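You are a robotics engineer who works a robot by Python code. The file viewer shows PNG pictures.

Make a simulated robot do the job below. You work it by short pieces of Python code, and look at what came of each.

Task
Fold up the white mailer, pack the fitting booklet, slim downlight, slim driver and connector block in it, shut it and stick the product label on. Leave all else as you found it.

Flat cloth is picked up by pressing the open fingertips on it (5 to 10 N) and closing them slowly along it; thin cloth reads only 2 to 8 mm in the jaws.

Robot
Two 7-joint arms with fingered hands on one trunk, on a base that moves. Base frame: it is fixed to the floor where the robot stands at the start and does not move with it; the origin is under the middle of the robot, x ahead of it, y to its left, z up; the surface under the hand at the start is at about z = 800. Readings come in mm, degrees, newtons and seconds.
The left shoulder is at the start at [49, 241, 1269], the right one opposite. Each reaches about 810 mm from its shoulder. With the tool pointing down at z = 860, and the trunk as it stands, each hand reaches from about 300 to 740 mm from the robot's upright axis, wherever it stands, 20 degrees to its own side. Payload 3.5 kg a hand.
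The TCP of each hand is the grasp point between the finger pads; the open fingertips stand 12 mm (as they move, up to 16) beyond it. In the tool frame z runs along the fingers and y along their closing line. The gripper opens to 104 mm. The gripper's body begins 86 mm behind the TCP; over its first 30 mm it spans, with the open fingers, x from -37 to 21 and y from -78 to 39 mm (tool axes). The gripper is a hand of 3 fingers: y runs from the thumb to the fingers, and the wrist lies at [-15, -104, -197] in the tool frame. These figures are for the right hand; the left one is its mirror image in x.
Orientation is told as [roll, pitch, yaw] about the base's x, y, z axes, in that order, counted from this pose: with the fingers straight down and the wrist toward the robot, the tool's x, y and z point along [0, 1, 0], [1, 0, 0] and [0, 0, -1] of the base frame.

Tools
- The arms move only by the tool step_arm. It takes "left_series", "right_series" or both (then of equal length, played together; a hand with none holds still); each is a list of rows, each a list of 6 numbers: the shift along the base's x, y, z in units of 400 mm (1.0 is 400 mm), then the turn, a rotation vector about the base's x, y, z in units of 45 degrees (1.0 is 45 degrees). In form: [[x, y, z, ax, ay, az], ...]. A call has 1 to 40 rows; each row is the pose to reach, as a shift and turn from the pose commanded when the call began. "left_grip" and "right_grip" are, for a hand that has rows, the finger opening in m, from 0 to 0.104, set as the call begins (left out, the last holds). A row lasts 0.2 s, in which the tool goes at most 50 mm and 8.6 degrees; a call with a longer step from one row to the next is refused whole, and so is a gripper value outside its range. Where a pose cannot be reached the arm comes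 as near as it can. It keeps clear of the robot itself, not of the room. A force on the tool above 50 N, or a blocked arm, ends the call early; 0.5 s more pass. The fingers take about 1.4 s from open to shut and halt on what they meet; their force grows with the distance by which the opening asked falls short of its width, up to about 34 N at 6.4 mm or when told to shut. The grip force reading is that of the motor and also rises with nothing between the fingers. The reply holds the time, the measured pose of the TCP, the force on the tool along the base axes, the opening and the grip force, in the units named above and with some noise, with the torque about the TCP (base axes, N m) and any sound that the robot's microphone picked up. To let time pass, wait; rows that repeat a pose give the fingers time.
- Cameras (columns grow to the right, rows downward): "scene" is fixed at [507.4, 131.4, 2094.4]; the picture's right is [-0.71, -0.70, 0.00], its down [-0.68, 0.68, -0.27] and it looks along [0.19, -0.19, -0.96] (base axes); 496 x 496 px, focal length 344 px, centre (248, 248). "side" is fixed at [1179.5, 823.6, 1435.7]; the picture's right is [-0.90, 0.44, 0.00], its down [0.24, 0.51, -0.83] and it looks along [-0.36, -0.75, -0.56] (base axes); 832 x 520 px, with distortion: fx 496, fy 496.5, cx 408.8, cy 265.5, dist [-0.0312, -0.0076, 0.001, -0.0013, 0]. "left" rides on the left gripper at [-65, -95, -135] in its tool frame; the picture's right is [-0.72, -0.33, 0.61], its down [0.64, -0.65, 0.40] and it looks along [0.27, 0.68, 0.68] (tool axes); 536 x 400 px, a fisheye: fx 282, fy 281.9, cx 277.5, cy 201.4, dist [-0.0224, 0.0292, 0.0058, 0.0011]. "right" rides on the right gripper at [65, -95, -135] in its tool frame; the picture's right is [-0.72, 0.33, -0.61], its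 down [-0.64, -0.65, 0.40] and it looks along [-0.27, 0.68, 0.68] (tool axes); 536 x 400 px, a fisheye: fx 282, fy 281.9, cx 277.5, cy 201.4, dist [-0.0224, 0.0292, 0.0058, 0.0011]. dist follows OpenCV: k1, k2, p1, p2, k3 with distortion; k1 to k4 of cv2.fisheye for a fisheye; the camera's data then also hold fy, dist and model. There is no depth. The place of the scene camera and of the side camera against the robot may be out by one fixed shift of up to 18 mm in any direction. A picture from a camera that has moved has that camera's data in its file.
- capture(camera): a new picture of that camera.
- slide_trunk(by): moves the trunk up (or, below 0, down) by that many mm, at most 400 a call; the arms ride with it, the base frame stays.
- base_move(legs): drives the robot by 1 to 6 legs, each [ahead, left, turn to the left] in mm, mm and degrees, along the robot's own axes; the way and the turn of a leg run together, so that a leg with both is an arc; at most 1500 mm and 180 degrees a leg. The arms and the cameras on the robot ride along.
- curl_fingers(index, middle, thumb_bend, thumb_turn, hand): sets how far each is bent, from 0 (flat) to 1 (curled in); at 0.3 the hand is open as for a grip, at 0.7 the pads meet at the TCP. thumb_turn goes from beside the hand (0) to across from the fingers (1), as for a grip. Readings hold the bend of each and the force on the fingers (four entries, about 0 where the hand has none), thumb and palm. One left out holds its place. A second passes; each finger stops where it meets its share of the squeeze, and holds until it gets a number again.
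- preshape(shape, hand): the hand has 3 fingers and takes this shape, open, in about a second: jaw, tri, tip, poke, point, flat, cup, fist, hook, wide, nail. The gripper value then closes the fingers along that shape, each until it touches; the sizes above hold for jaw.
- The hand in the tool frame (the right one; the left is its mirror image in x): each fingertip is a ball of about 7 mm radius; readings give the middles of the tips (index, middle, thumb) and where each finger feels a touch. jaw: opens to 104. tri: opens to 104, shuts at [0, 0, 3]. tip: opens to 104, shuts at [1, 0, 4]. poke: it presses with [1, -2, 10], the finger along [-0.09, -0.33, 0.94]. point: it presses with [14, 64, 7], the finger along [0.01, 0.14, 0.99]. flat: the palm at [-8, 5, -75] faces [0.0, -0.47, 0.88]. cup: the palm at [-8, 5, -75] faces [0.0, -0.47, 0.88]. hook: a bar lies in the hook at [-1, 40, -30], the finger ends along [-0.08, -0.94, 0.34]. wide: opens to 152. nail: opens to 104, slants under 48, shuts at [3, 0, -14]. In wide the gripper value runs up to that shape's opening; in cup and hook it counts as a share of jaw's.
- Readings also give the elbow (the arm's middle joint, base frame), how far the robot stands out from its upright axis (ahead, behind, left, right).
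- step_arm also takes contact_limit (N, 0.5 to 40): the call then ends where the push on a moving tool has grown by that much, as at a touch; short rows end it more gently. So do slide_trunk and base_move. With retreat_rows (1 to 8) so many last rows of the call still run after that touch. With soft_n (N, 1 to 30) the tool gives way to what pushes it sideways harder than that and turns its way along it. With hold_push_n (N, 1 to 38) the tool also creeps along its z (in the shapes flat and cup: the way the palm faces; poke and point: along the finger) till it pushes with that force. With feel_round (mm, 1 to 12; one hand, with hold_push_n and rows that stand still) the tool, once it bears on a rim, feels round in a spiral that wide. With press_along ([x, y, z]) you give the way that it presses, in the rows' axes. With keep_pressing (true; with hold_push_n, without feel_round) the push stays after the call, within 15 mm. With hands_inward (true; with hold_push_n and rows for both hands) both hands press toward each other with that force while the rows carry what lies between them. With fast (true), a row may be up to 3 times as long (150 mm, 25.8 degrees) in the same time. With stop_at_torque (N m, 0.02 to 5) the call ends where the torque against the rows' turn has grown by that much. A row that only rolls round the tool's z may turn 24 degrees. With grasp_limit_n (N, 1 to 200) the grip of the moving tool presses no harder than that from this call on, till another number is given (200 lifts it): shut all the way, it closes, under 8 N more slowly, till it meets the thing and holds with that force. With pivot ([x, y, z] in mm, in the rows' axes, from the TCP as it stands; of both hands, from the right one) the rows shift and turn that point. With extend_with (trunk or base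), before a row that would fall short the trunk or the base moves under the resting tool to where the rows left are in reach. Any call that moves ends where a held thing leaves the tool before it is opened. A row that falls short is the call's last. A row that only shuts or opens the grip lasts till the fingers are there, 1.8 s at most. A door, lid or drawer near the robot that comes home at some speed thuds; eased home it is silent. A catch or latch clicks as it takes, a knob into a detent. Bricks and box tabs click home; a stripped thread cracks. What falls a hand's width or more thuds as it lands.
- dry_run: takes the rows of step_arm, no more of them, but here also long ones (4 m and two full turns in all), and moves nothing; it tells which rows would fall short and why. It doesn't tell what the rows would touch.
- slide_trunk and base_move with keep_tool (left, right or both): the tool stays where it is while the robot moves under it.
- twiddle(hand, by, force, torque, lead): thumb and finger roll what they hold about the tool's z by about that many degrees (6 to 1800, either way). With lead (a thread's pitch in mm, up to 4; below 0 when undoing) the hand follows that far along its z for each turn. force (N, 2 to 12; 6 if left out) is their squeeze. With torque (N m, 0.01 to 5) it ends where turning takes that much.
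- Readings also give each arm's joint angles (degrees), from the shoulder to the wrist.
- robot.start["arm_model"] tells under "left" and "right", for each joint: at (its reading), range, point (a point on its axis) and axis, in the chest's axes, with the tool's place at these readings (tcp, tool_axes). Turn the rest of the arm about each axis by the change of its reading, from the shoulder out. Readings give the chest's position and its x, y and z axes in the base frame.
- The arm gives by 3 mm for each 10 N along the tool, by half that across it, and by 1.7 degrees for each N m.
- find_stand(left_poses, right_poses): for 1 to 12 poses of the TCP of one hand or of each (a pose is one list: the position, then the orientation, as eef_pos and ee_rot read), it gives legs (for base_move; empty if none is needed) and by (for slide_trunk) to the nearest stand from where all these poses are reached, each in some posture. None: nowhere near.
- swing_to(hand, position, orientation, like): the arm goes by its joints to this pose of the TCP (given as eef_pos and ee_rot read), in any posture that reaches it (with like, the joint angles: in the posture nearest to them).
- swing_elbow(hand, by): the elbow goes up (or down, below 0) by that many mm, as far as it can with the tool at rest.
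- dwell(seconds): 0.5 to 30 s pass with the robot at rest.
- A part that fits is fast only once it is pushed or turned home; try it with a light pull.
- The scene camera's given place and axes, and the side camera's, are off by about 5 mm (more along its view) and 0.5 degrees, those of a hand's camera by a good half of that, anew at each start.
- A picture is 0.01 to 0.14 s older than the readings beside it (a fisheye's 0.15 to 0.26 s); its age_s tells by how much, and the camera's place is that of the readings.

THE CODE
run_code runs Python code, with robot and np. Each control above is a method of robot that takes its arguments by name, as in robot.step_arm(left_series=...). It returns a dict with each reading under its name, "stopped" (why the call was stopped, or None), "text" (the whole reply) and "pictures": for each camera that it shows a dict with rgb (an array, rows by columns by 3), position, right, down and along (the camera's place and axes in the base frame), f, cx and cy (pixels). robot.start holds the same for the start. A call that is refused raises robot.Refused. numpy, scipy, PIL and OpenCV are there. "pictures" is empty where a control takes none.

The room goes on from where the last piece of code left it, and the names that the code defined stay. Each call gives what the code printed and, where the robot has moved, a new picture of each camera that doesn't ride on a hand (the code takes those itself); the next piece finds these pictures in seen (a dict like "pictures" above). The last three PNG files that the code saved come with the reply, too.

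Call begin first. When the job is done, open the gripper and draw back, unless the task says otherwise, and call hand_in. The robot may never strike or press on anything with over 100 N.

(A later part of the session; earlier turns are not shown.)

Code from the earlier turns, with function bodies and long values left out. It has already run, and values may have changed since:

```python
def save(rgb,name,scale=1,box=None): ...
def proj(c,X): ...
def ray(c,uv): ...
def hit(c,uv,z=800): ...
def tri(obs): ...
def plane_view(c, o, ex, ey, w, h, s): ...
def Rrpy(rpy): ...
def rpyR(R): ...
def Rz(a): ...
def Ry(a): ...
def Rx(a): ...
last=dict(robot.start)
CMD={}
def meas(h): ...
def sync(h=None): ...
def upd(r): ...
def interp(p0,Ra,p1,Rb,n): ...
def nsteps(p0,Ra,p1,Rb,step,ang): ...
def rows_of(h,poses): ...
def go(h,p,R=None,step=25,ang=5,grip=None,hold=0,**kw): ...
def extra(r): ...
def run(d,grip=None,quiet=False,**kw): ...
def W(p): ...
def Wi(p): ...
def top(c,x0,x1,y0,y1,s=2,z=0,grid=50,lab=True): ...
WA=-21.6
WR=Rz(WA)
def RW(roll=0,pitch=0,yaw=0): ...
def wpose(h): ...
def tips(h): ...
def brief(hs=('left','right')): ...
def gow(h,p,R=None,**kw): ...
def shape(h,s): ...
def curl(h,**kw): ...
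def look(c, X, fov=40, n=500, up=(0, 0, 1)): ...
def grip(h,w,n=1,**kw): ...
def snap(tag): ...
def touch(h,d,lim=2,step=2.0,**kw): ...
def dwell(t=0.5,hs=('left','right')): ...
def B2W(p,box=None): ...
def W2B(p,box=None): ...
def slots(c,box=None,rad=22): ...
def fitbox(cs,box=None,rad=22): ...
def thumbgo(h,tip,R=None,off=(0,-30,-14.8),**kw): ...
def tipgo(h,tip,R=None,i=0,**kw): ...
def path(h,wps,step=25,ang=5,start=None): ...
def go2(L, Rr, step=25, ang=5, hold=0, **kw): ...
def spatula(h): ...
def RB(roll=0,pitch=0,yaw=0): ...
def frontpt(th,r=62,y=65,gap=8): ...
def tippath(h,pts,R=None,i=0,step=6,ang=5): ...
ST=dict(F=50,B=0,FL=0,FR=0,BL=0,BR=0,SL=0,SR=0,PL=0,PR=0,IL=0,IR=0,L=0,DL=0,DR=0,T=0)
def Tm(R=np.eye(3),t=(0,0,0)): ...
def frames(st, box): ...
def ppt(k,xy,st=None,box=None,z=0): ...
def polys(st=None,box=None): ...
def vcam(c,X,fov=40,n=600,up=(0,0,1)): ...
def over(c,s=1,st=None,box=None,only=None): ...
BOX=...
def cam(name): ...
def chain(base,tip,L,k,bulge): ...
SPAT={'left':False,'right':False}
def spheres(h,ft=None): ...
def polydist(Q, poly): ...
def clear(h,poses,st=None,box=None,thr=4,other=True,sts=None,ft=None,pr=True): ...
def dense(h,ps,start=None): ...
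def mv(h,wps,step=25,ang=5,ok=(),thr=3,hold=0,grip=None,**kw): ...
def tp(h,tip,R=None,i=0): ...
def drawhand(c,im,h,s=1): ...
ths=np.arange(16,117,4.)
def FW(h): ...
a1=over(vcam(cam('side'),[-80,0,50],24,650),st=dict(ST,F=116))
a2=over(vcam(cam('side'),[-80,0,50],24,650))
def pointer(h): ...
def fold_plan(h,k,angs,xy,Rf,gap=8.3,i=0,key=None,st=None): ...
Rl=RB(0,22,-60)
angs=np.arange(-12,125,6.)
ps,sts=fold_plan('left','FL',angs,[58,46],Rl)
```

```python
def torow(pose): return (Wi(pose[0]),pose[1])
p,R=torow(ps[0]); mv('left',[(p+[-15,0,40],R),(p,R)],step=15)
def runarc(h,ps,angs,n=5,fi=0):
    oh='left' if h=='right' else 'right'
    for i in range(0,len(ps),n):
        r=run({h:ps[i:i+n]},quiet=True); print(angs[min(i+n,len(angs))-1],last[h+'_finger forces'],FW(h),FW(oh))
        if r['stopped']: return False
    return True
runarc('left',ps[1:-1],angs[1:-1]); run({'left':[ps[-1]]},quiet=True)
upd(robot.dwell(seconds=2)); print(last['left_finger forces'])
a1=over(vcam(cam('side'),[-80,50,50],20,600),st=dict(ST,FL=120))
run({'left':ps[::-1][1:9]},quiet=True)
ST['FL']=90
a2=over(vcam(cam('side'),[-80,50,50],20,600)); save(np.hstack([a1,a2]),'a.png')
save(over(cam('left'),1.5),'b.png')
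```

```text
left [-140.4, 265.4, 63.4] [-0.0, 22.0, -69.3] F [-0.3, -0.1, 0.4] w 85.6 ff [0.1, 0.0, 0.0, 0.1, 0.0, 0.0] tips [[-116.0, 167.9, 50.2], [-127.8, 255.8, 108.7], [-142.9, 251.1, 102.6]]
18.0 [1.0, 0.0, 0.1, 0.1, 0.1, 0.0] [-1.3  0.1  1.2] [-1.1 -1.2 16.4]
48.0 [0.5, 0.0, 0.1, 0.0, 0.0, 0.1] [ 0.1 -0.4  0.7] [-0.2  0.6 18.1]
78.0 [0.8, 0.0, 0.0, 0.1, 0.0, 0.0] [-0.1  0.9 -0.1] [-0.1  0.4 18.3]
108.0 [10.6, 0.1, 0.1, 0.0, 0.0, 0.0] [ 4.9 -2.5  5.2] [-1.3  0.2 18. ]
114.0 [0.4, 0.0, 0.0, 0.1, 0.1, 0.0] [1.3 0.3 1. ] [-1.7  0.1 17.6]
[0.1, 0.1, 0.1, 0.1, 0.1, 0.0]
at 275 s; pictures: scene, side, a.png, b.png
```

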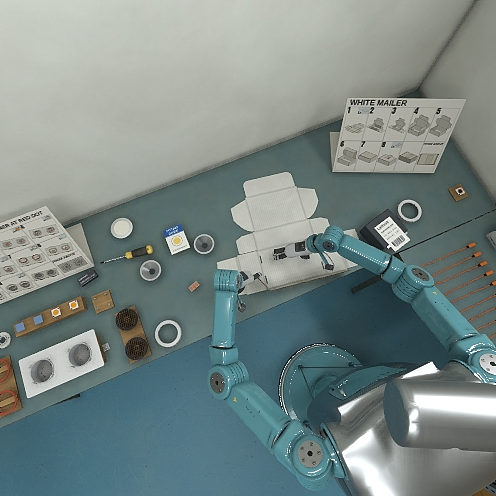

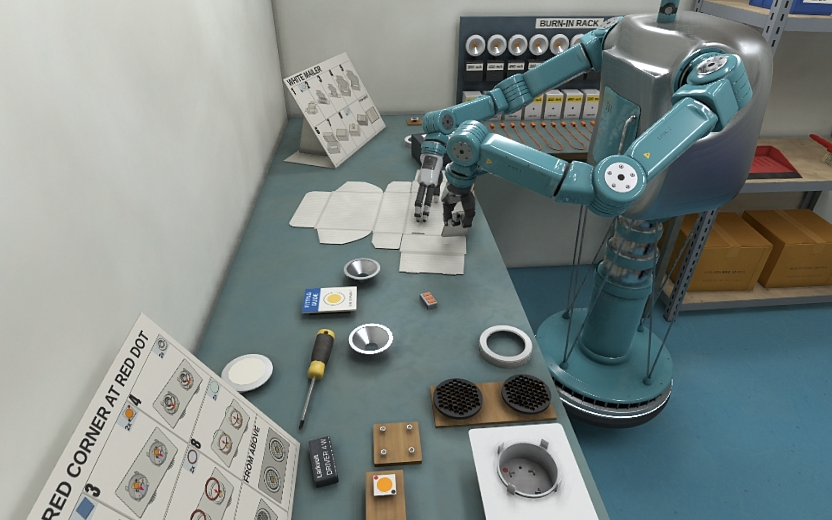

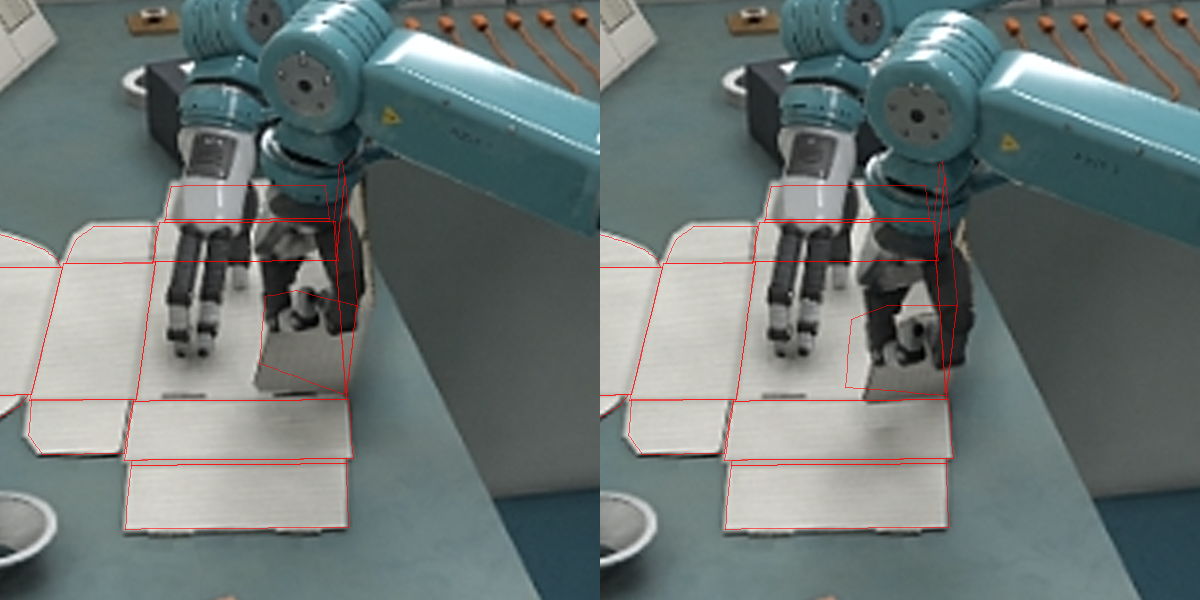

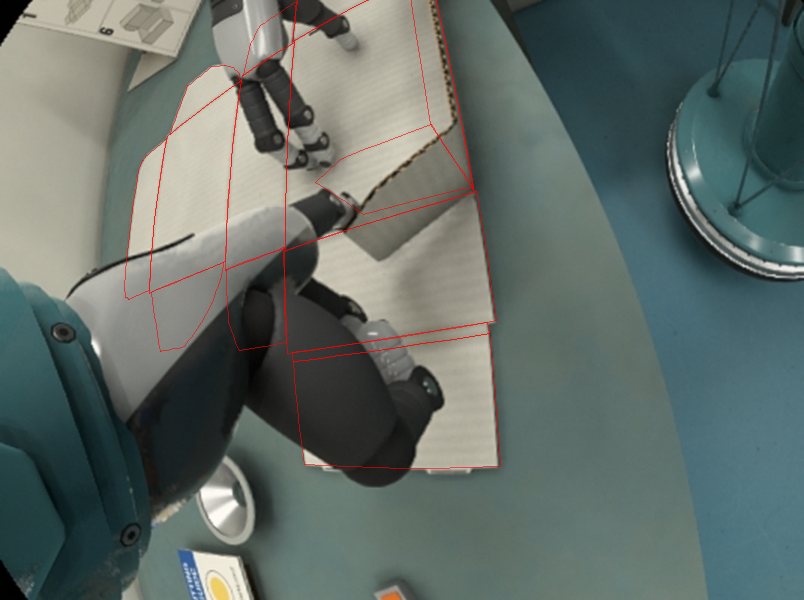

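```python
gow('left',Wi(CMD['left'][0])+[0,30,70],step=15)
cl=cam('left');cs=cam('side');cr=cam('right')
ST['F']=76;ST['FL']=68
save(over(vcam(cl,[-90,110,40],60,700)),'a.png'); save(over(vcam(cs,[-80,50,50],20,700)),'b.png');save(over(cr,1.5),'c.png')
```

```text
left [-74.6, 257.5, 140.9] [0.1, 21.9, -69.1] F [0.3, -0.5, -0.4] w 85.2 ff [0.0, 0.1, 0.0, 0.1, 0.1, 0.1] tips [[-50.6, 161.6, 127.9], [-62.1, 248.0, 186.2], [-77.1, 243.3, 180.1]]
at 280 s; pictures: scene, side, a.png, b.png, c.png
```

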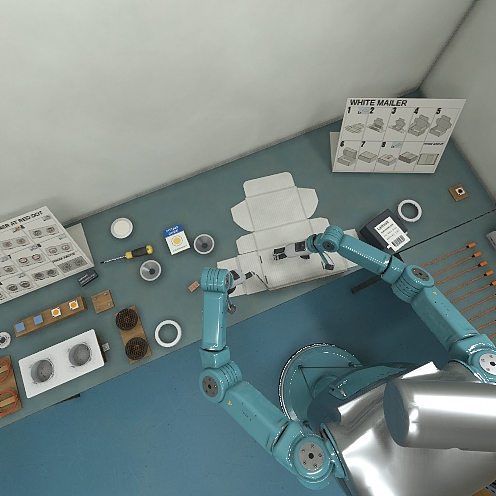

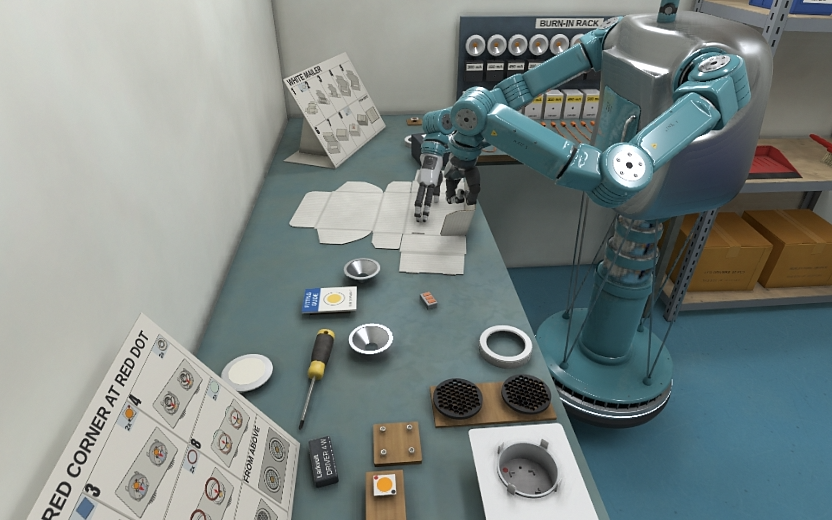

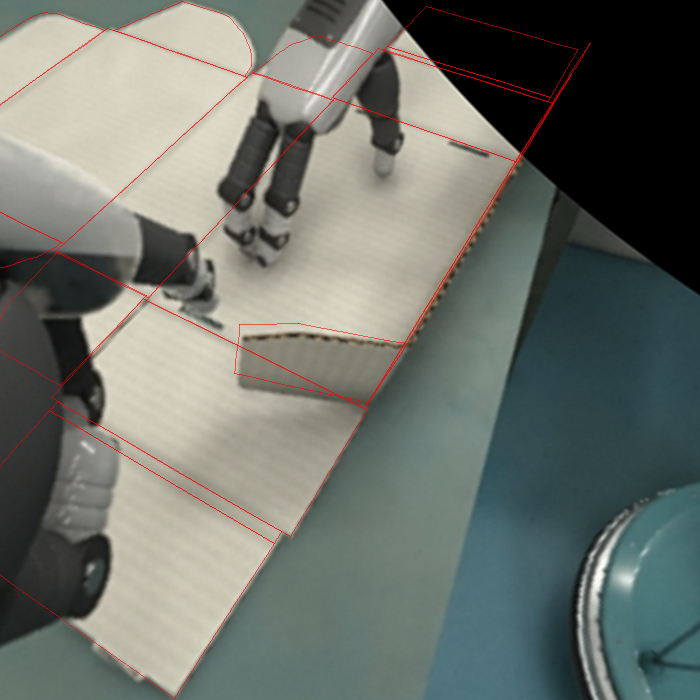

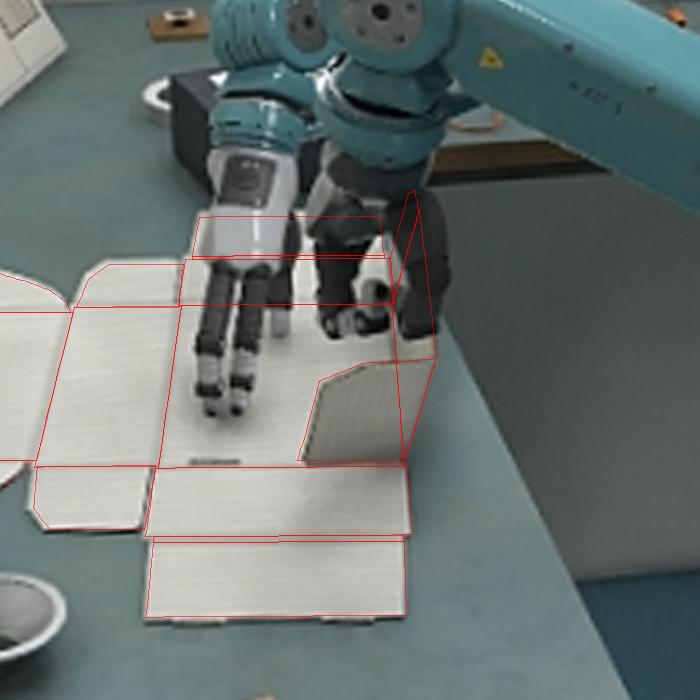

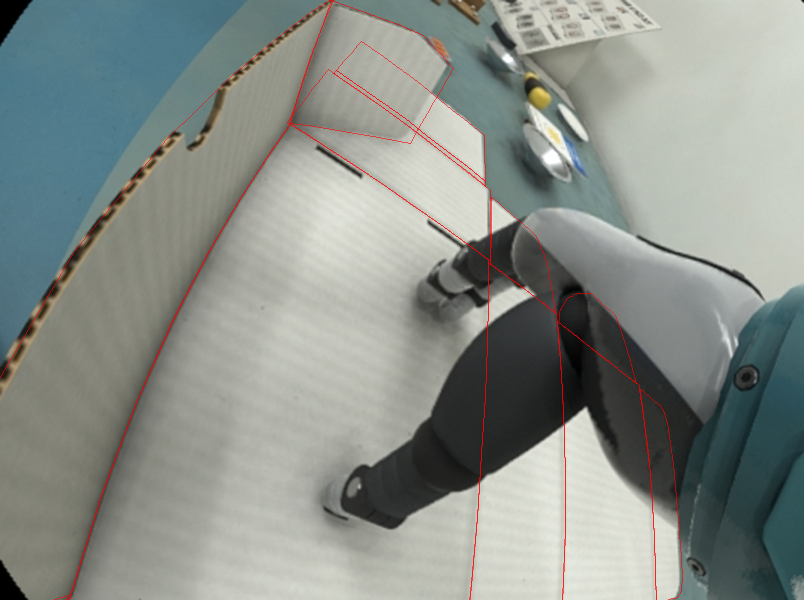

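```python
c0=cam('right'); upd(robot.dwell(seconds=20)); c1=cam('right')
ST['FL']=63
save(np.hstack([over(c0,2.5)[:700,:750],over(c1,2.5)[:700,:750]]),'a.png')
```

```text
at 302 s; pictures: scene, side, a.png
```

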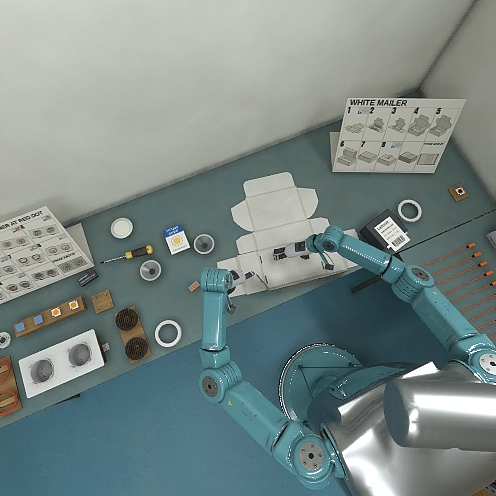

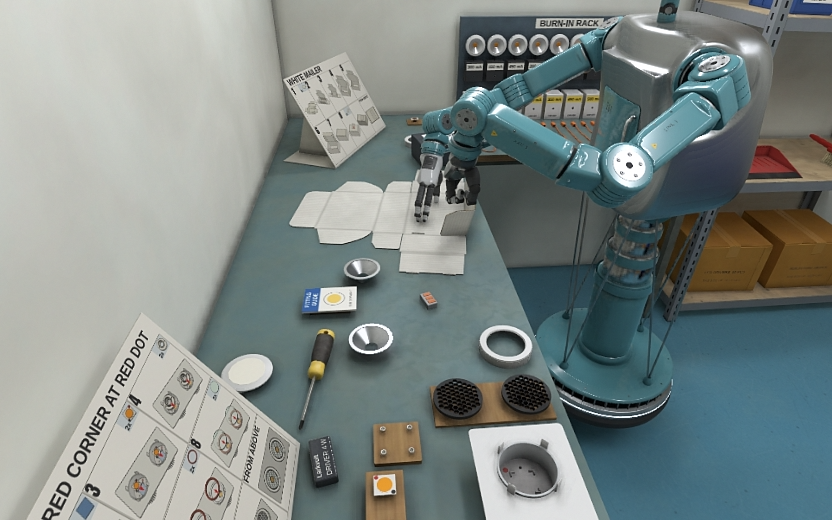

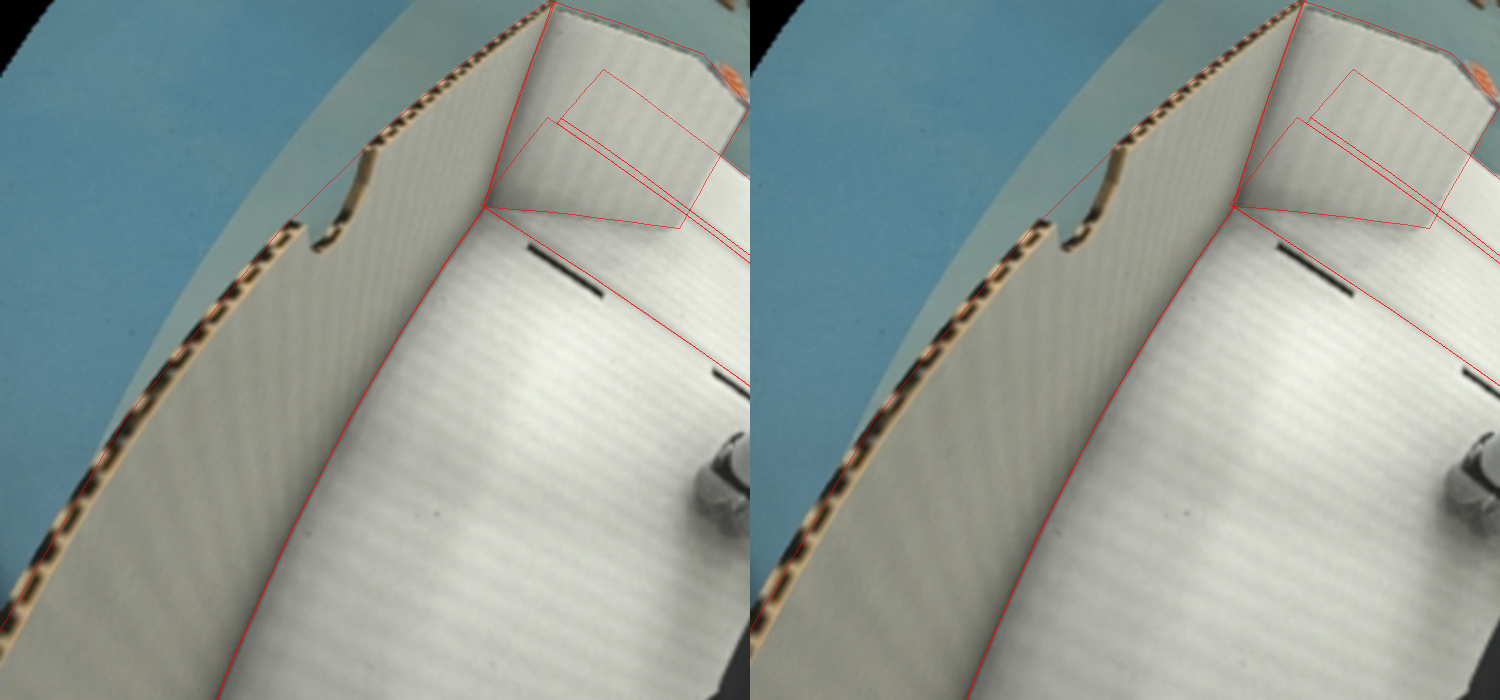

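```python
Rv=RB(0,44,-50)
angs=np.arange(80,-22,-8.)
ps,sts=fold_plan('left','FL',angs,[52,40],Rv,gap=-8.3)
clear('left',ps,sts=sts,thr=10)
print(robot.dry_run(left_series=rows_of('left',ps))['text'])
p,R=torow(ps[0]); mv('left',[(p+[0,0,60],R),(p,R)],step=15)
runarc('left',ps[1:],angs[1:],4)
upd(robot.dwell(seconds=1.5))
gow('left',Wi(CMD['left'][0])+[12,0,70],step=15)
ST['F']=70;ST['FL']=0
cs=cam('side');cl=cam('left')
save(np.hstack([over(vcam(cl,[-110,130,40],60,600)),over(vcam(cs,[-80,50,50],20,600))]),'a.png')
```

```text
clearance left {'FL': (-1.4, 'idxM', 0)} of 13
every row is in reach
left fingertips at the last pose, as now bent (base frame): [[601.0, -19.0, 840.0], [612.0, 41.0, 925.0], [596.0, 41.0, 920.0]]
  left [-96.1, 192.9, 103.3] [-0.0, 44.1, -59.2] F [-0.4, 0.0, 0.3] w 85.2 ff [0.0, 0.0, 0.1, 0.0, 0.0, 0.1] tips [[-62.2, 113.0, 54.2], [-73.8, 171.8, 140.2], [-89.0, 166.5, 134.9]]
48.0 [0.4, 0.1, 0.0, 0.1, 0.0, 0.1] [ 0.2 -0.6 -0.1] [ 1.   0.7 17.6]
16.0 [0.1, 0.0, 0.0, 0.0, 0.0, 0.1] [ 0.8 -0.6  0. ] [-0.   0.1 17.7]
-16.0 [0.4, 0.0, 0.0, 0.0, 0.0, 0.1] [ 0.3  0.4 -0.1] [ 0.6  0.4 17. ]
  left [-132.8, 249.5, 159.5] [0.0, 44.0, -59.2] F [0.4, 0.5, -0.5] w 85.2 ff [0.1, 0.0, 0.0, 0.0, 0.1, 0.1] tips [[-98.9, 168.9, 110.3], [-110.6, 228.6, 196.4], [-125.8, 223.2, 191.1]]
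at 316 s; pictures: scene, side, a.png
```

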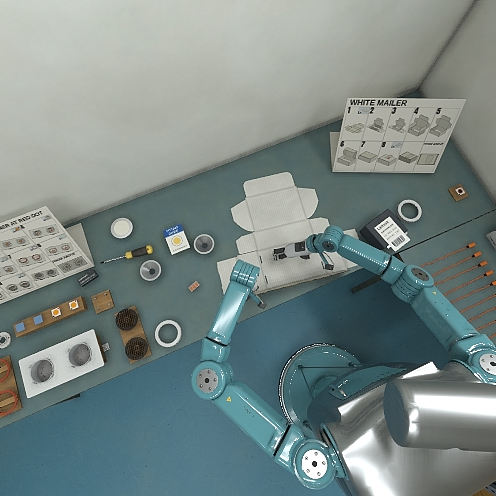

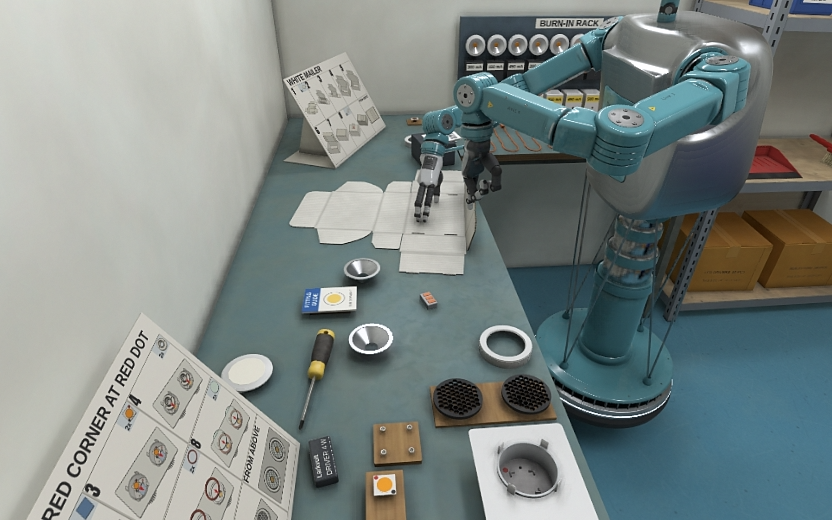

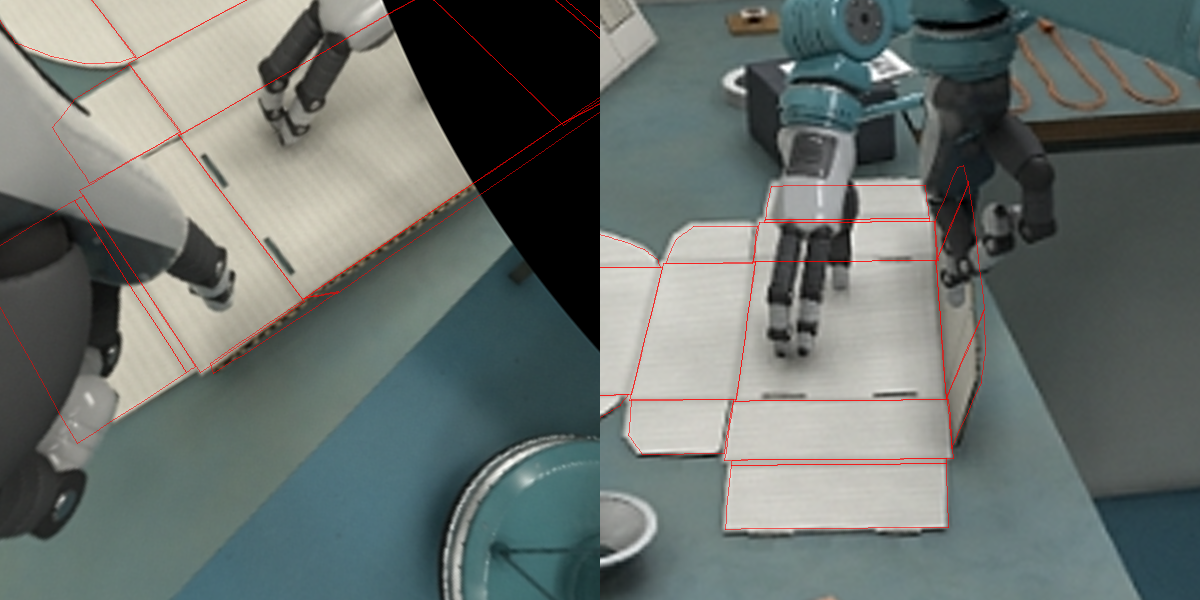

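```python
ST['F']=74;ST['FL']=-3
Rl=RB(0,0,-20)
angs=np.arange(62,132,5.75)
ps,sts=fold_plan('left','F',angs,[60,-30],Rl)
clear('left',ps,sts=sts,thr=10); clear('right',[CMD['right']]*len(ps),sts=sts,thr=10)
p,R=torow(ps[0]); mv('left',[(p+[-10,40,100],R),(p+[-10,0,20],R),(p,R)],step=20)
runarc('left',ps[1:],angs[1:],3)
for i in range(4): upd(robot.dwell(seconds=2)); print(last['left_finger forces'][0],W2B(tips('left')[0]).round(1))
a1=over(vcam(cam('side'),[-80,50,50],20,600),st=dict(ST,F=131))
run({'left':ps[::-1][1:]},quiet=True)
ST['F']=90
c0=cam('right'); upd(robot.dwell(seconds=10)); c1=cam('right')
save(np.hstack([a1,over(c0,2.)[:600,:500],over(c1,2.)[:600,:500]]),'a.png')
```

```text
clearance left {'F': (-0.0, 'idxD', 11)} of 13
  clearance right {'floor': (-0.1, 'thD', 0), 'table': (2.7, 'thD', 0)} of 13
  left [-230.8, 97.3, 28.3] [0.0, -0.2, -29.2] F [0.4, -0.4, -0.2] w 85.1 ff [0.0, 0.1, 0.0, 0.0, 0.0, 0.1] tips [[-152.5, 39.7, 53.4], [-230.7, 106.9, 75.3], [-237.2, 92.4, 69.3]]
79.25 [0.3, 0.0, 0.0, 0.0, 0.0, 0.0] [-0.1  0.4  0.9] [-1.9 -0.1 17. ]
96.5 [1.4, 0.0, 0.0, 0.0, 0.0, 0.0] [-1.6 -0.1 -1. ] [-0.1  0.7 16.8]
113.75 [2.5, 0.1, 0.0, 0.0, 0.0, 0.0] [-1.8 -0.4  0.7] [ 1.3  1.3 17.8]
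131.0 [6.4, 0.1, 0.0, 0.0, 0.0, 0.0] [-4.9 -1.7 -1.4] [ 0.5  0.5 16.4]
3.2 [-49.5  24.3  53.7]
2.4 [-51.5  24.3  49.4]
2.5 [-37.9  37.   64.1]
2.1 [-39.2  24.2  68. ]
at 350 s; pictures: scene, side, a.png
```

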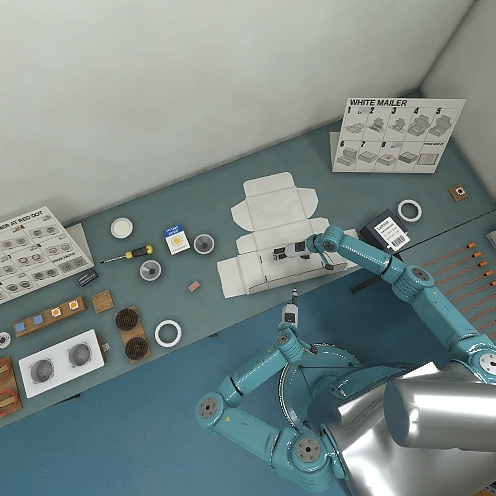

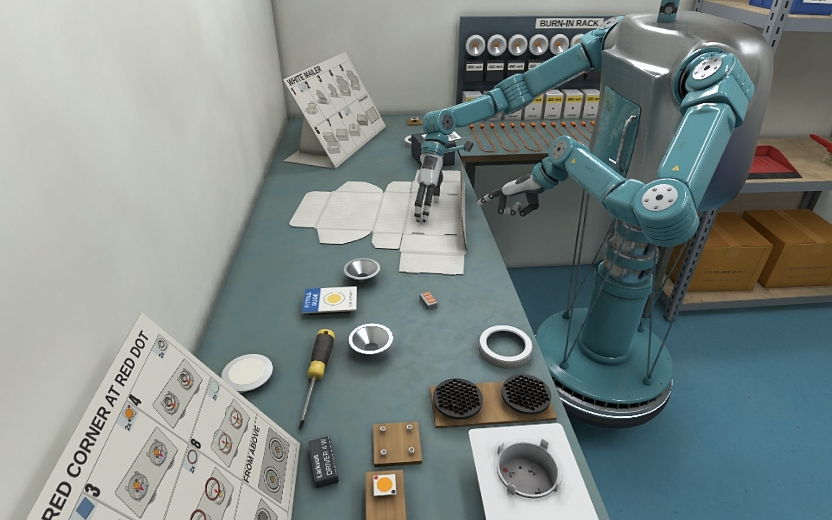

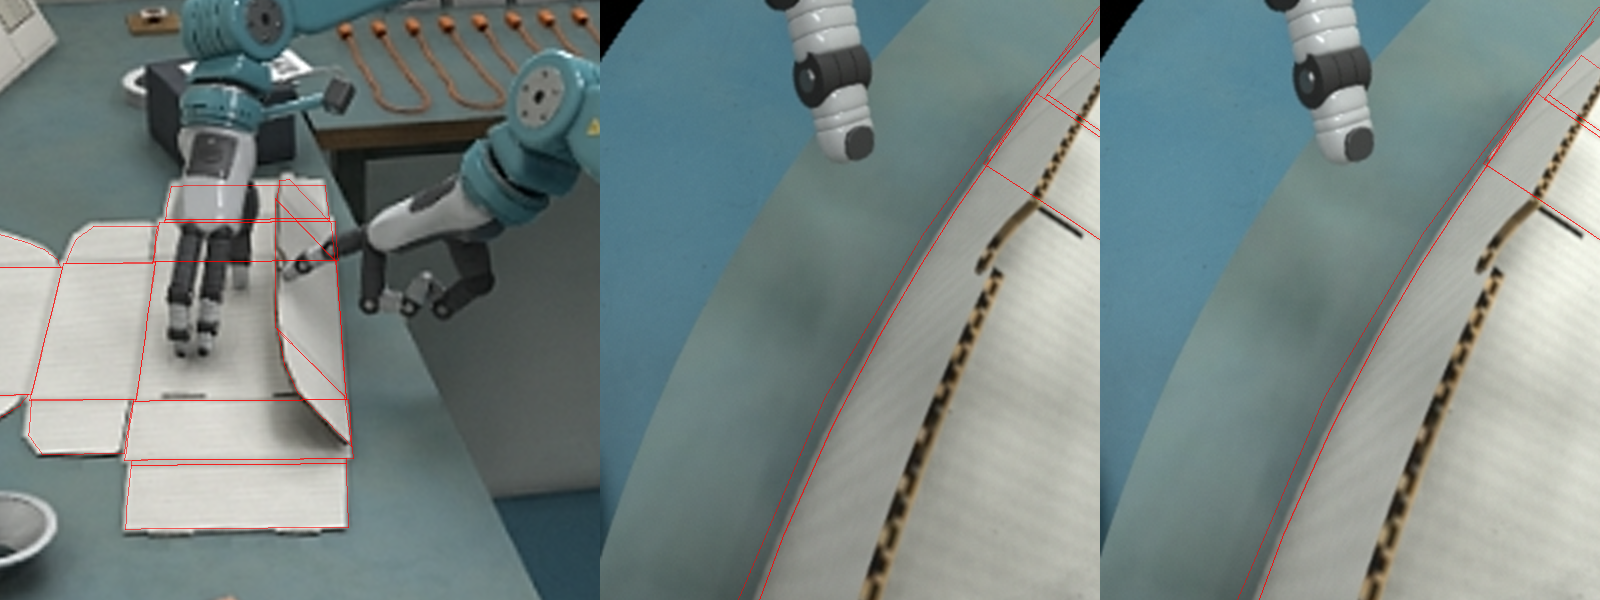

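```python
from scipy.optimize import least_squares
def edge_angle(c,uv,k,e,key=None,a0=None):
    # angle at which edge e (two panel points) of panel k passes through pixel uv
    key=key or k; D=ray(c,uv)@WR; o=Wi(c['position'])
    def f(a):
        s=dict(ST,**{key:a[0]}); A=ppt(k,e[0],s);B_=ppt(k,e[1],s); n=np.cross(B_-A,D); return [(A-o)@n/np.linalg.norm(n)]
    return least_squares(f,[ST[key] if a0 is None else a0]).x[0].round(1)
print(edge_angle(c1,((930-600)/2,430/2),'F',[(78,-100),(78,100)]),edge_angle(c1,((880-600)/2,560/2),'F',[(78,-100),(78,100)]))
for i in range(6):
    upd(robot.dwell(seconds=0.5)); print(last['left_fingertips'][0],last['left_bend'])
```

```text
100.7 100.4
[-12.4, 95.9, -24.8] [0.0, 0.93, 1.0, 0.99]
[-12.4, 95.9, -24.8] [0.0, 0.93, 1.0, 0.99]
[-12.4, 95.9, -24.8] [0.0, 0.93, 1.0, 0.99]
[-12.4, 95.9, -24.8] [0.0, 0.93, 1.0, 0.99]
[-12.4, 95.9, -24.8] [0.0, 0.93, 1.0, 0.99]
[-12.4, 95.9, -24.8] [0.0, 0.93, 1.0, 0.99]
at 356 s; pictures: scene, side
```

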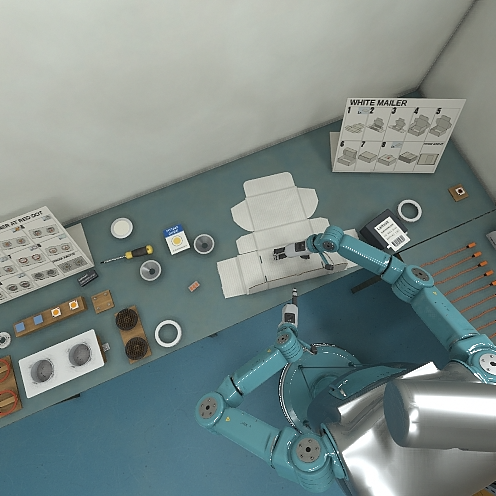

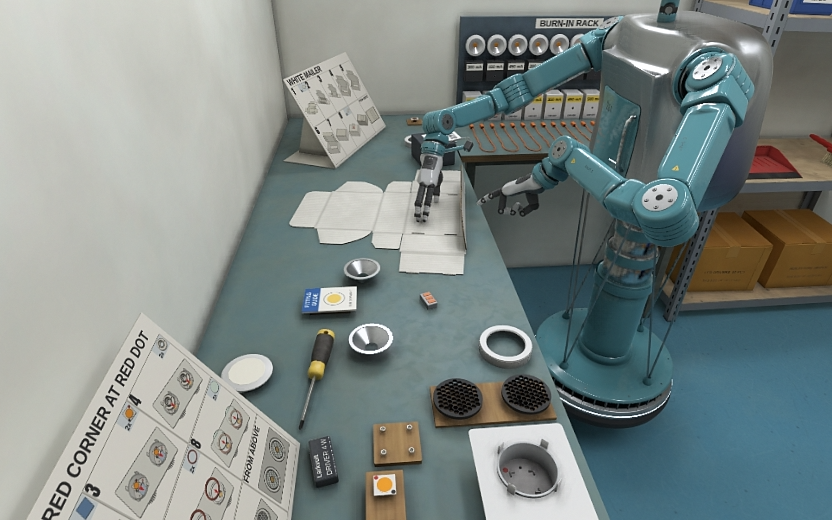

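```python
ST['F']=100.5
gow('right',B2W([15,-5,40]),step=10); mv('right',[([-20,-60,130],RW(0,0,0))])
mv('left',[(Wi(CMD['left'][0])+[0,20,80],None),([-60,180,160],RW(0,-15,-65))])
ims=[]
def snap(tag):
    print(tag,last['right_bend'],last['right_fingertips'],last['right_grip_width'])
    c=vcam(cam('left'),[-20,-60,175],36,460); ims.append(c['rgb'])
shape('right','hook'); shape('right','hook'); snap('hook')
grip('right',50); snap('hook50')
grip('right',0); snap('hook0')
shape('right','nail'); grip('right',45); curl('right',thumb_bend=0.0); curl('right',thumb_bend=0.0,middle=0.0);curl('right',middle=0.0);curl('right',middle=0.0); snap('idxhook')
shape('right','point'); shape('right','point'); snap('point')
shape('right','cup'); shape('right','cup'); snap('cup')
save(np.vstack([np.hstack(ims[:3]),np.hstack(ims[3:])]),'a.png')
```

```text
right [-32.2, -17.6, 29.1] [-0.1, -0.1, 66.0] F [0.3, 0.4, -0.2] w 94.6 ff [0.0, 0.1, 0.0, 0.1, 0.1, 0.1] tips [[-14.0, 38.3, 26.0], [1.2, 30.2, 25.4], [-56.2, -71.2, 26.8]]
  right [-21.7, -59.2, 130.0] [0.2, -0.2, 0.0] F [0.9, -0.1, 0.3] w 96.7 ff [0.2, 0.0, 0.0, 0.1, 0.0, 0.1] tips [[36.8, -53.1, 127.0], [36.9, -70.2, 125.8], [-81.8, -58.8, 128.2]]
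  left [-60.9, 177.8, 160.7] [-0.3, -15.0, -65.0] F [0.5, -0.1, -0.5] w 85.2 ff [0.0, 0.0, 0.1, 0.1, 0.0, 0.0] tips [[-35.6, 94.5, 209.5], [-60.0, 196.4, 204.9], [-73.1, 187.1, 199.5]]
hook [0.59, 0.52, 0.74, 0.13] [[8.1, 33.1, -16.2], [-9.4, 37.6, -10.4], [49.8, 49.7, -42.1]] 39.9
hook50 [0.81, 0.79, 0.76, 0.13] [[6.5, 11.3, -34.0], [-9.8, 11.6, -28.7], [49.1, 49.2, -42.3]] 19.2
hook0 [1.0, 1.0, 0.82, 0.13] [[7.2, 2.8, -59.0], [-10.7, 3.4, -57.9], [39.1, 53.2, -44.1]] 0.1
idxhook [0.62, 0.01, 0.09, 1.0] [[1.5, 28.7, -14.0], [-10.9, 107.0, -18.7], [-21.8, -70.7, -7.6]] 88.4
point [0.28, 1.0, 0.98, 0.87] [[12.8, 63.0, 0.6], [-9.7, -7.5, -56.9], [17.7, 31.3, -27.2]] 0.0
cup [0.0, 0.0, 0.33, 0.25] [[19.3, 99.5, -28.3], [-8.8, 110.5, -23.2], [54.5, 41.2, -33.9]] 57.9
at 385 s; pictures: scene, side, a.png
```

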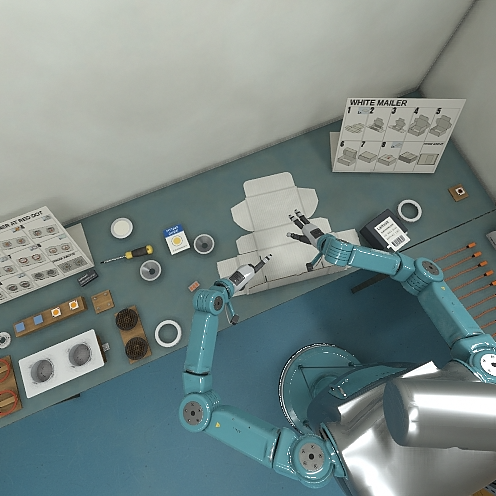

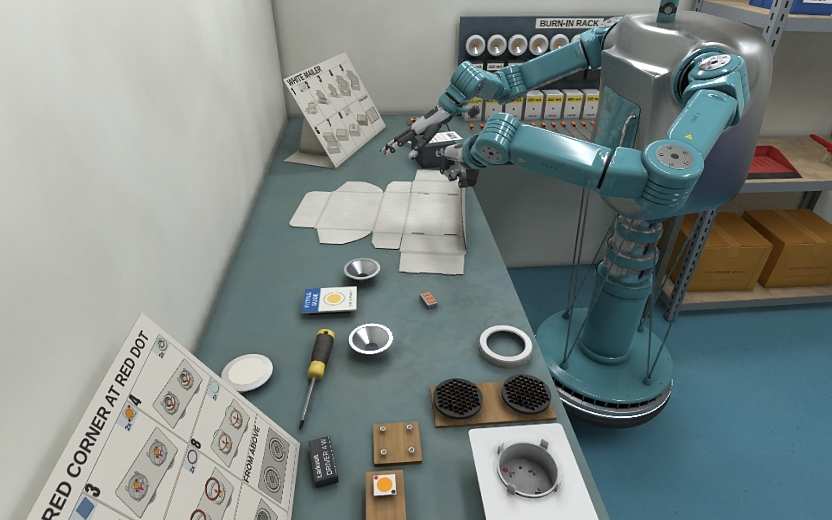

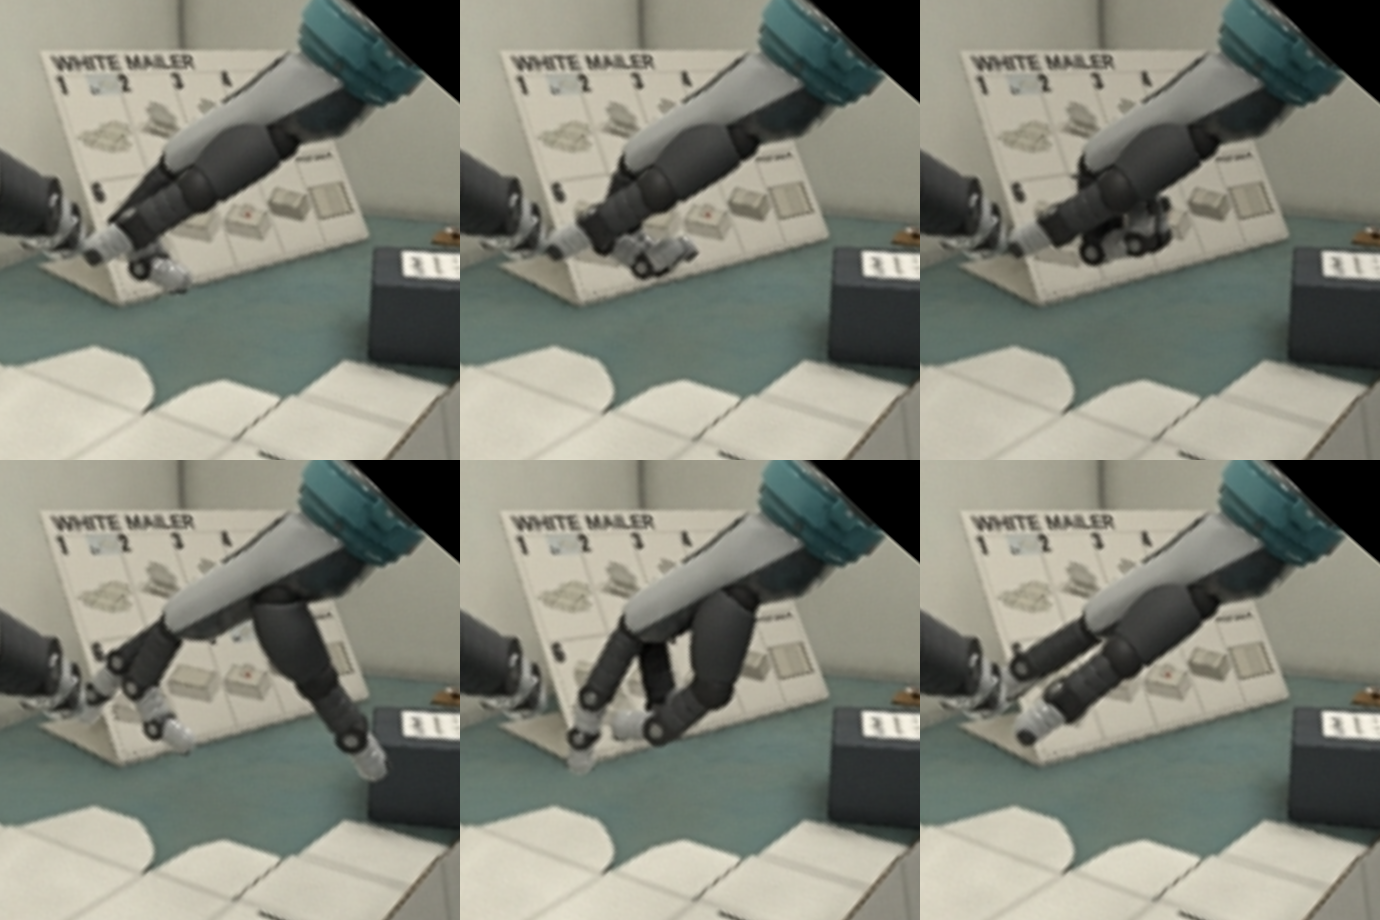

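```python
cl=cam('left');cr=cam('right'); b=fitbox([cl,cr],BOX); print(b,BOX)
shape('left','poke');shape('right','poke');shape('left','poke');shape('right','poke')
a=B2W([88,228,0]);b_=B2W([88,-228,0])
mv('left',[([a[0],a[1],150],RW(0,-5,-10)),([a[0],a[1],40],None)]); mv('right',[([b_[0],b_[1],150],RW(0,-5,12)),([b_[0],b_[1],40],None)])
go2(([a[0],a[1],16],None),([b_[0],b_[1],16],None),step=10)
go2(([a[0],a[1],8.5],None),([b_[0],b_[1],8.5],None),step=2,hold=1)
go2(([-20,226,8.5],None),([-20,-230,8.5],None),step=5)
go2(([-54,226,8.5],None),([-54,-230,8.5],None),step=4,hold=1)
go2(([-45,226,80],None),([-45,-230,80],None),step=10)
cl=cam('left');cr=cam('right')
b=fitbox([cl,cr],[-132,-5,0],rad=30); print(b)
if b is not None: BOX=b
save(over(vcam(cam('side'),[-60,0,30],32,800)),'a.png')
```

```text
[(0, [11.7, 95.2]), (2, [-24.2, -127.0]), (0, [12.3, 94.7]), (2, [-22.7, -124.2])]
[-45.68222578  -8.90966707  -9.13483485] [-44.8743952   -7.30615936  -9.16249485]
  left [77.0, 202.2, 40.9] [0.0, -5.1, -10.3] F [0.4, 0.3, -0.4] w 0.0 ff [0.0, 0.0, 0.0, 0.0, 0.0, 0.0] tips [[77.8, 200.5, 38.2], [70.0, 212.0, 87.3], [69.2, 198.2, 81.8]]
  right [5.0, -244.1, 40.4] [-0.1, -4.6, 11.7] F [-0.2, -1.2, 0.1] w 0.0 ff [0.1, 0.0, 0.0, 0.1, 0.0, 0.0] tips [[3.8, -242.1, 37.4], [-0.5, -254.2, 87.4], [-2.6, -239.3, 80.6]]
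  left [77.8, 203.7, 16.9] [-0.0, -5.1, -9.8] F [-0.6, -0.4, 0.8] w 0.0 ff [0.2, 0.0, 0.1, 0.0, 0.0, 0.0] tips [[78.6, 202.1, 14.2], [70.7, 213.5, 63.3], [70.0, 199.7, 57.8]]
  right [3.6, -244.1, 16.6] [-0.1, -4.6, 11.8] F [-0.6, 0.6, 0.9] w 0.0 ff [0.1, 0.0, 0.0, 0.0, 0.0, 0.1] tips [[2.4, -242.1, 13.6], [-1.9, -254.2, 63.6], [-4.0, -239.3, 56.8]]
  left [76.1, 203.4, 11.1] [0.0, -5.2, -9.8] F [0.1, 0.0, 2.0] w 0.0 ff [1.8, 0.1, 0.1, 0.1, 0.0, 0.0] tips [[76.6, 200.7, 8.8], [68.9, 213.2, 57.5], [68.3, 199.4, 52.0]]
  right [5.7, -246.8, 10.6] [-0.2, -4.7, 11.7] F [0.7, -1.0, 3.4] w 0.0 ff [3.3, 0.1, 0.0, 0.1, 0.0, 0.0] tips [[5.1, -243.5, 8.1], [0.1, -256.8, 57.6], [-2.0, -241.9, 50.8]]
  left [-19.7, 227.1, 9.8] [-0.1, -5.3, -9.8] F [1.7, -0.2, 3.9] w 0.0 ff [4.3, 0.1, 0.0, 0.1, 0.1, 0.0] tips [[-16.2, 223.9, 5.2], [-27.0, 236.9, 56.2], [-27.6, 223.1, 50.7]]
  right [-19.0, -230.0, 9.8] [-0.1, -5.0, 11.9] F [1.0, -1.2, 3.2] w 0.0 ff [3.2, 0.1, 0.0, 0.0, 0.1, 0.1] tips [[-19.3, -228.9, 7.3], [-24.8, -240.1, 56.7], [-28.2, -226.3, 50.1]]
  left [-54.6, 225.8, 9.5] [0.0, -5.1, -9.6] F [-0.4, -0.6, 3.0] w 0.0 ff [2.4, 0.0, 0.0, 0.0, 0.0, 0.1] tips [[-57.3, 222.8, 7.5], [-61.8, 235.6, 55.9], [-62.4, 221.8, 50.4]]
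  right [-53.4, -231.2, 10.4] [-0.0, -4.9, 11.9] F [1.1, -0.2, 2.0] w 0.0 ff [2.4, 0.0, 0.0, 0.1, 0.0, 0.0] tips [[-55.7, -229.0, 8.3], [-59.1, -241.4, 57.3], [-60.6, -227.0, 51.4]]
  left [-44.3, 225.6, 81.3] [0.0, -5.0, -9.7] F [-0.2, 0.1, 0.2] w 0.0 ff [0.0, 0.0, 0.0, 0.1, 0.0, 0.1] tips [[-43.5, 222.7, 77.7], [-51.4, 235.3, 127.7], [-52.0, 221.6, 122.3]]
  right [-47.2, -229.0, 79.7] [-0.1, -4.9, 12.0] F [-0.2, -0.9, 0.6] w 0.0 ff [0.0, 0.1, 0.1, 0.1, 0.0, 0.1] tips [[-46.6, -227.2, 76.4], [-52.8, -239.1, 126.6], [-54.5, -224.7, 120.7]]
[(0, [-89.8, 103.1]), (2, [-88.7, -120.2])]
[-129.75646586   -8.74257416    0.2673635 ]
at 409 s; pictures: scene, side, a.png
```

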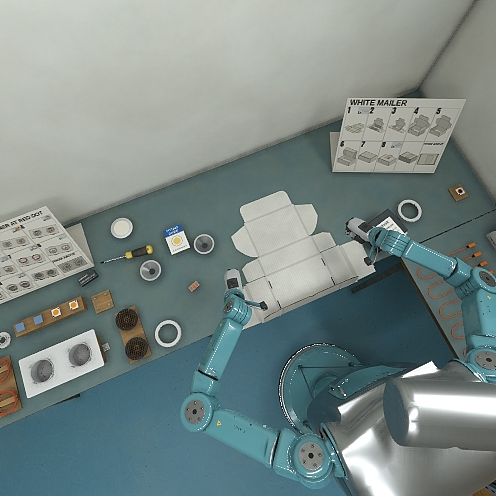

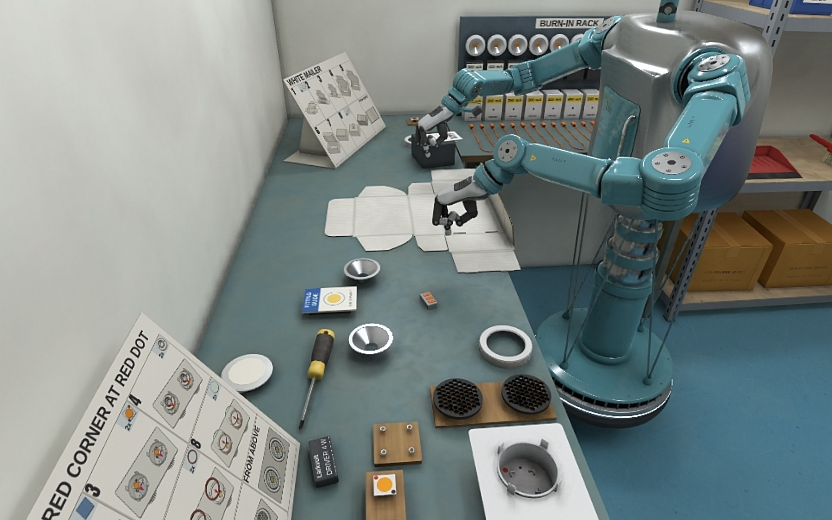

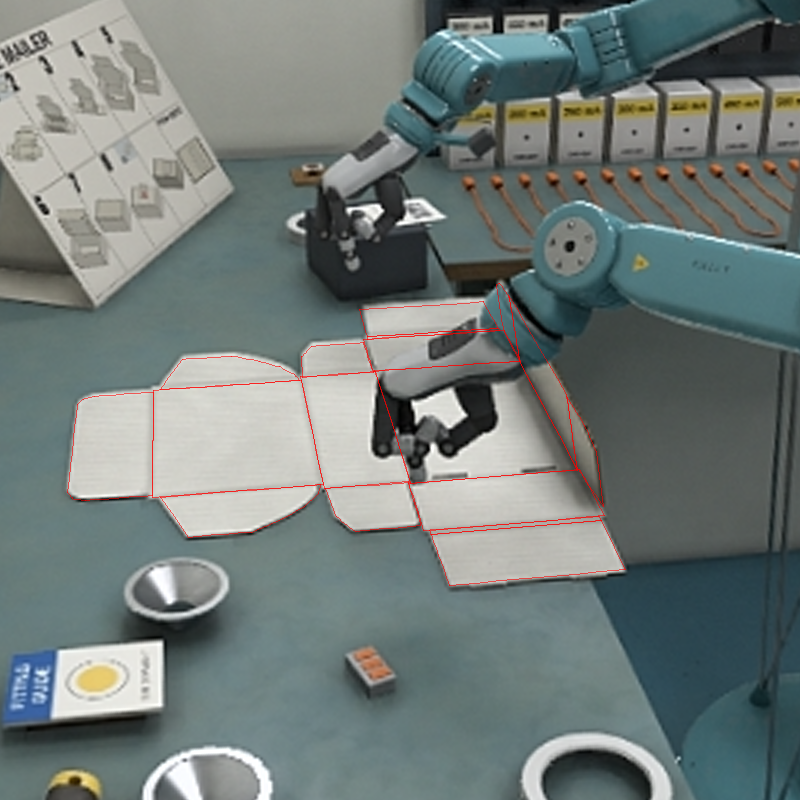

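```python
_frames=frames
def frames(st,box):
    f=_frames(st,box)
    if st.get('tilt'):
        M=Tm(t=[-171,0,0])@Tm(Ry(-st['tilt']))@Tm(t=[171,0,0]); f={k:M@v for k,v in f.items()}
    return f
go2(([-90,200,150],None),([-90,-170,150],None))
def base(legs,**kw):
    r=upd(robot.base_move(legs=legs,**kw)); extra(r); sync(); print('base',Wi([*last['robot x, y, heading'][:2],800]).round(1),last['robot x, y, heading'][2]-WA)
def trunk(by,**kw):
    r=upd(robot.slide_trunk(by=by,**kw)); extra(r); sync(); print('chest',Wi(last['chest position']).round(1))
base([[70,0,0]]); trunk(-20)
for i in range(2): shape('left','flat'); shape('right','hook')
Rr=RW(0,0,0); Rl=RW(0,-22,-55)
w=[tp('right',B2W([310,-140,70]),Rr,0),tp('right',B2W([310,-140,18]),Rr,0)]
print(robot.dry_run(right_series=rows_of('right',path('right',w,60,10)))['text'])
w2=[tp('left',B2W([-48,25,125]),Rl,1),tp('left',B2W([-48,25,90]),Rl,1)]
print(robot.dry_run(left_series=rows_of('left',path('left',w2,60,10)))['text'])
clear('left',dense('left',path('left',w2)),thr=10)
```

```text
left [-89.2, 202.0, 150.2] [0.0, -5.1, -9.6] F [0.7, -0.1, 0.1] w 0.0 ff [0.0, 0.0, 0.0, 0.0, 0.1, 0.0] tips [[-88.3, 199.1, 146.6], [-96.3, 211.7, 196.6], [-96.9, 197.9, 191.1]]
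  right [-90.4, -168.3, 150.2] [-0.0, -4.9, 11.9] F [-0.4, 0.4, 0.0] w 0.0 ff [0.1, 0.0, 0.0, 0.0, 0.1, 0.0] tips [[-89.7, -166.5, 146.9], [-96.0, -178.5, 197.1], [-97.6, -164.1, 191.2]]
base [-559.8   -8.4    0. ] 0.3000000000000007
chest [-499.5   -6.8  369.2]
every row is in reach
right fingertips at the last pose, as now bent (base frame): [[754.0, -420.0, 817.0], [751.0, -438.0, 810.0], [783.0, -387.0, 842.0]]
left hand would fall short: row 4, 5 (row 4: joint 4 at its end (1 is at the shoulder); short by 9.0 mm and 2.0 degrees; another posture of the arm reaches the last pose; with extend_with the robot looks for a place from which the rows are in reach)
left fingertips at the last pose, as now bent (base frame): [[457.0, -132.0, 888.0], [481.0, -138.0, 889.0], [419.0, -95.0, 895.0]]
  clearance left {'F': (6.1, 'idxD', 62)} of 63
at 417 s; pictures: scene, side
```

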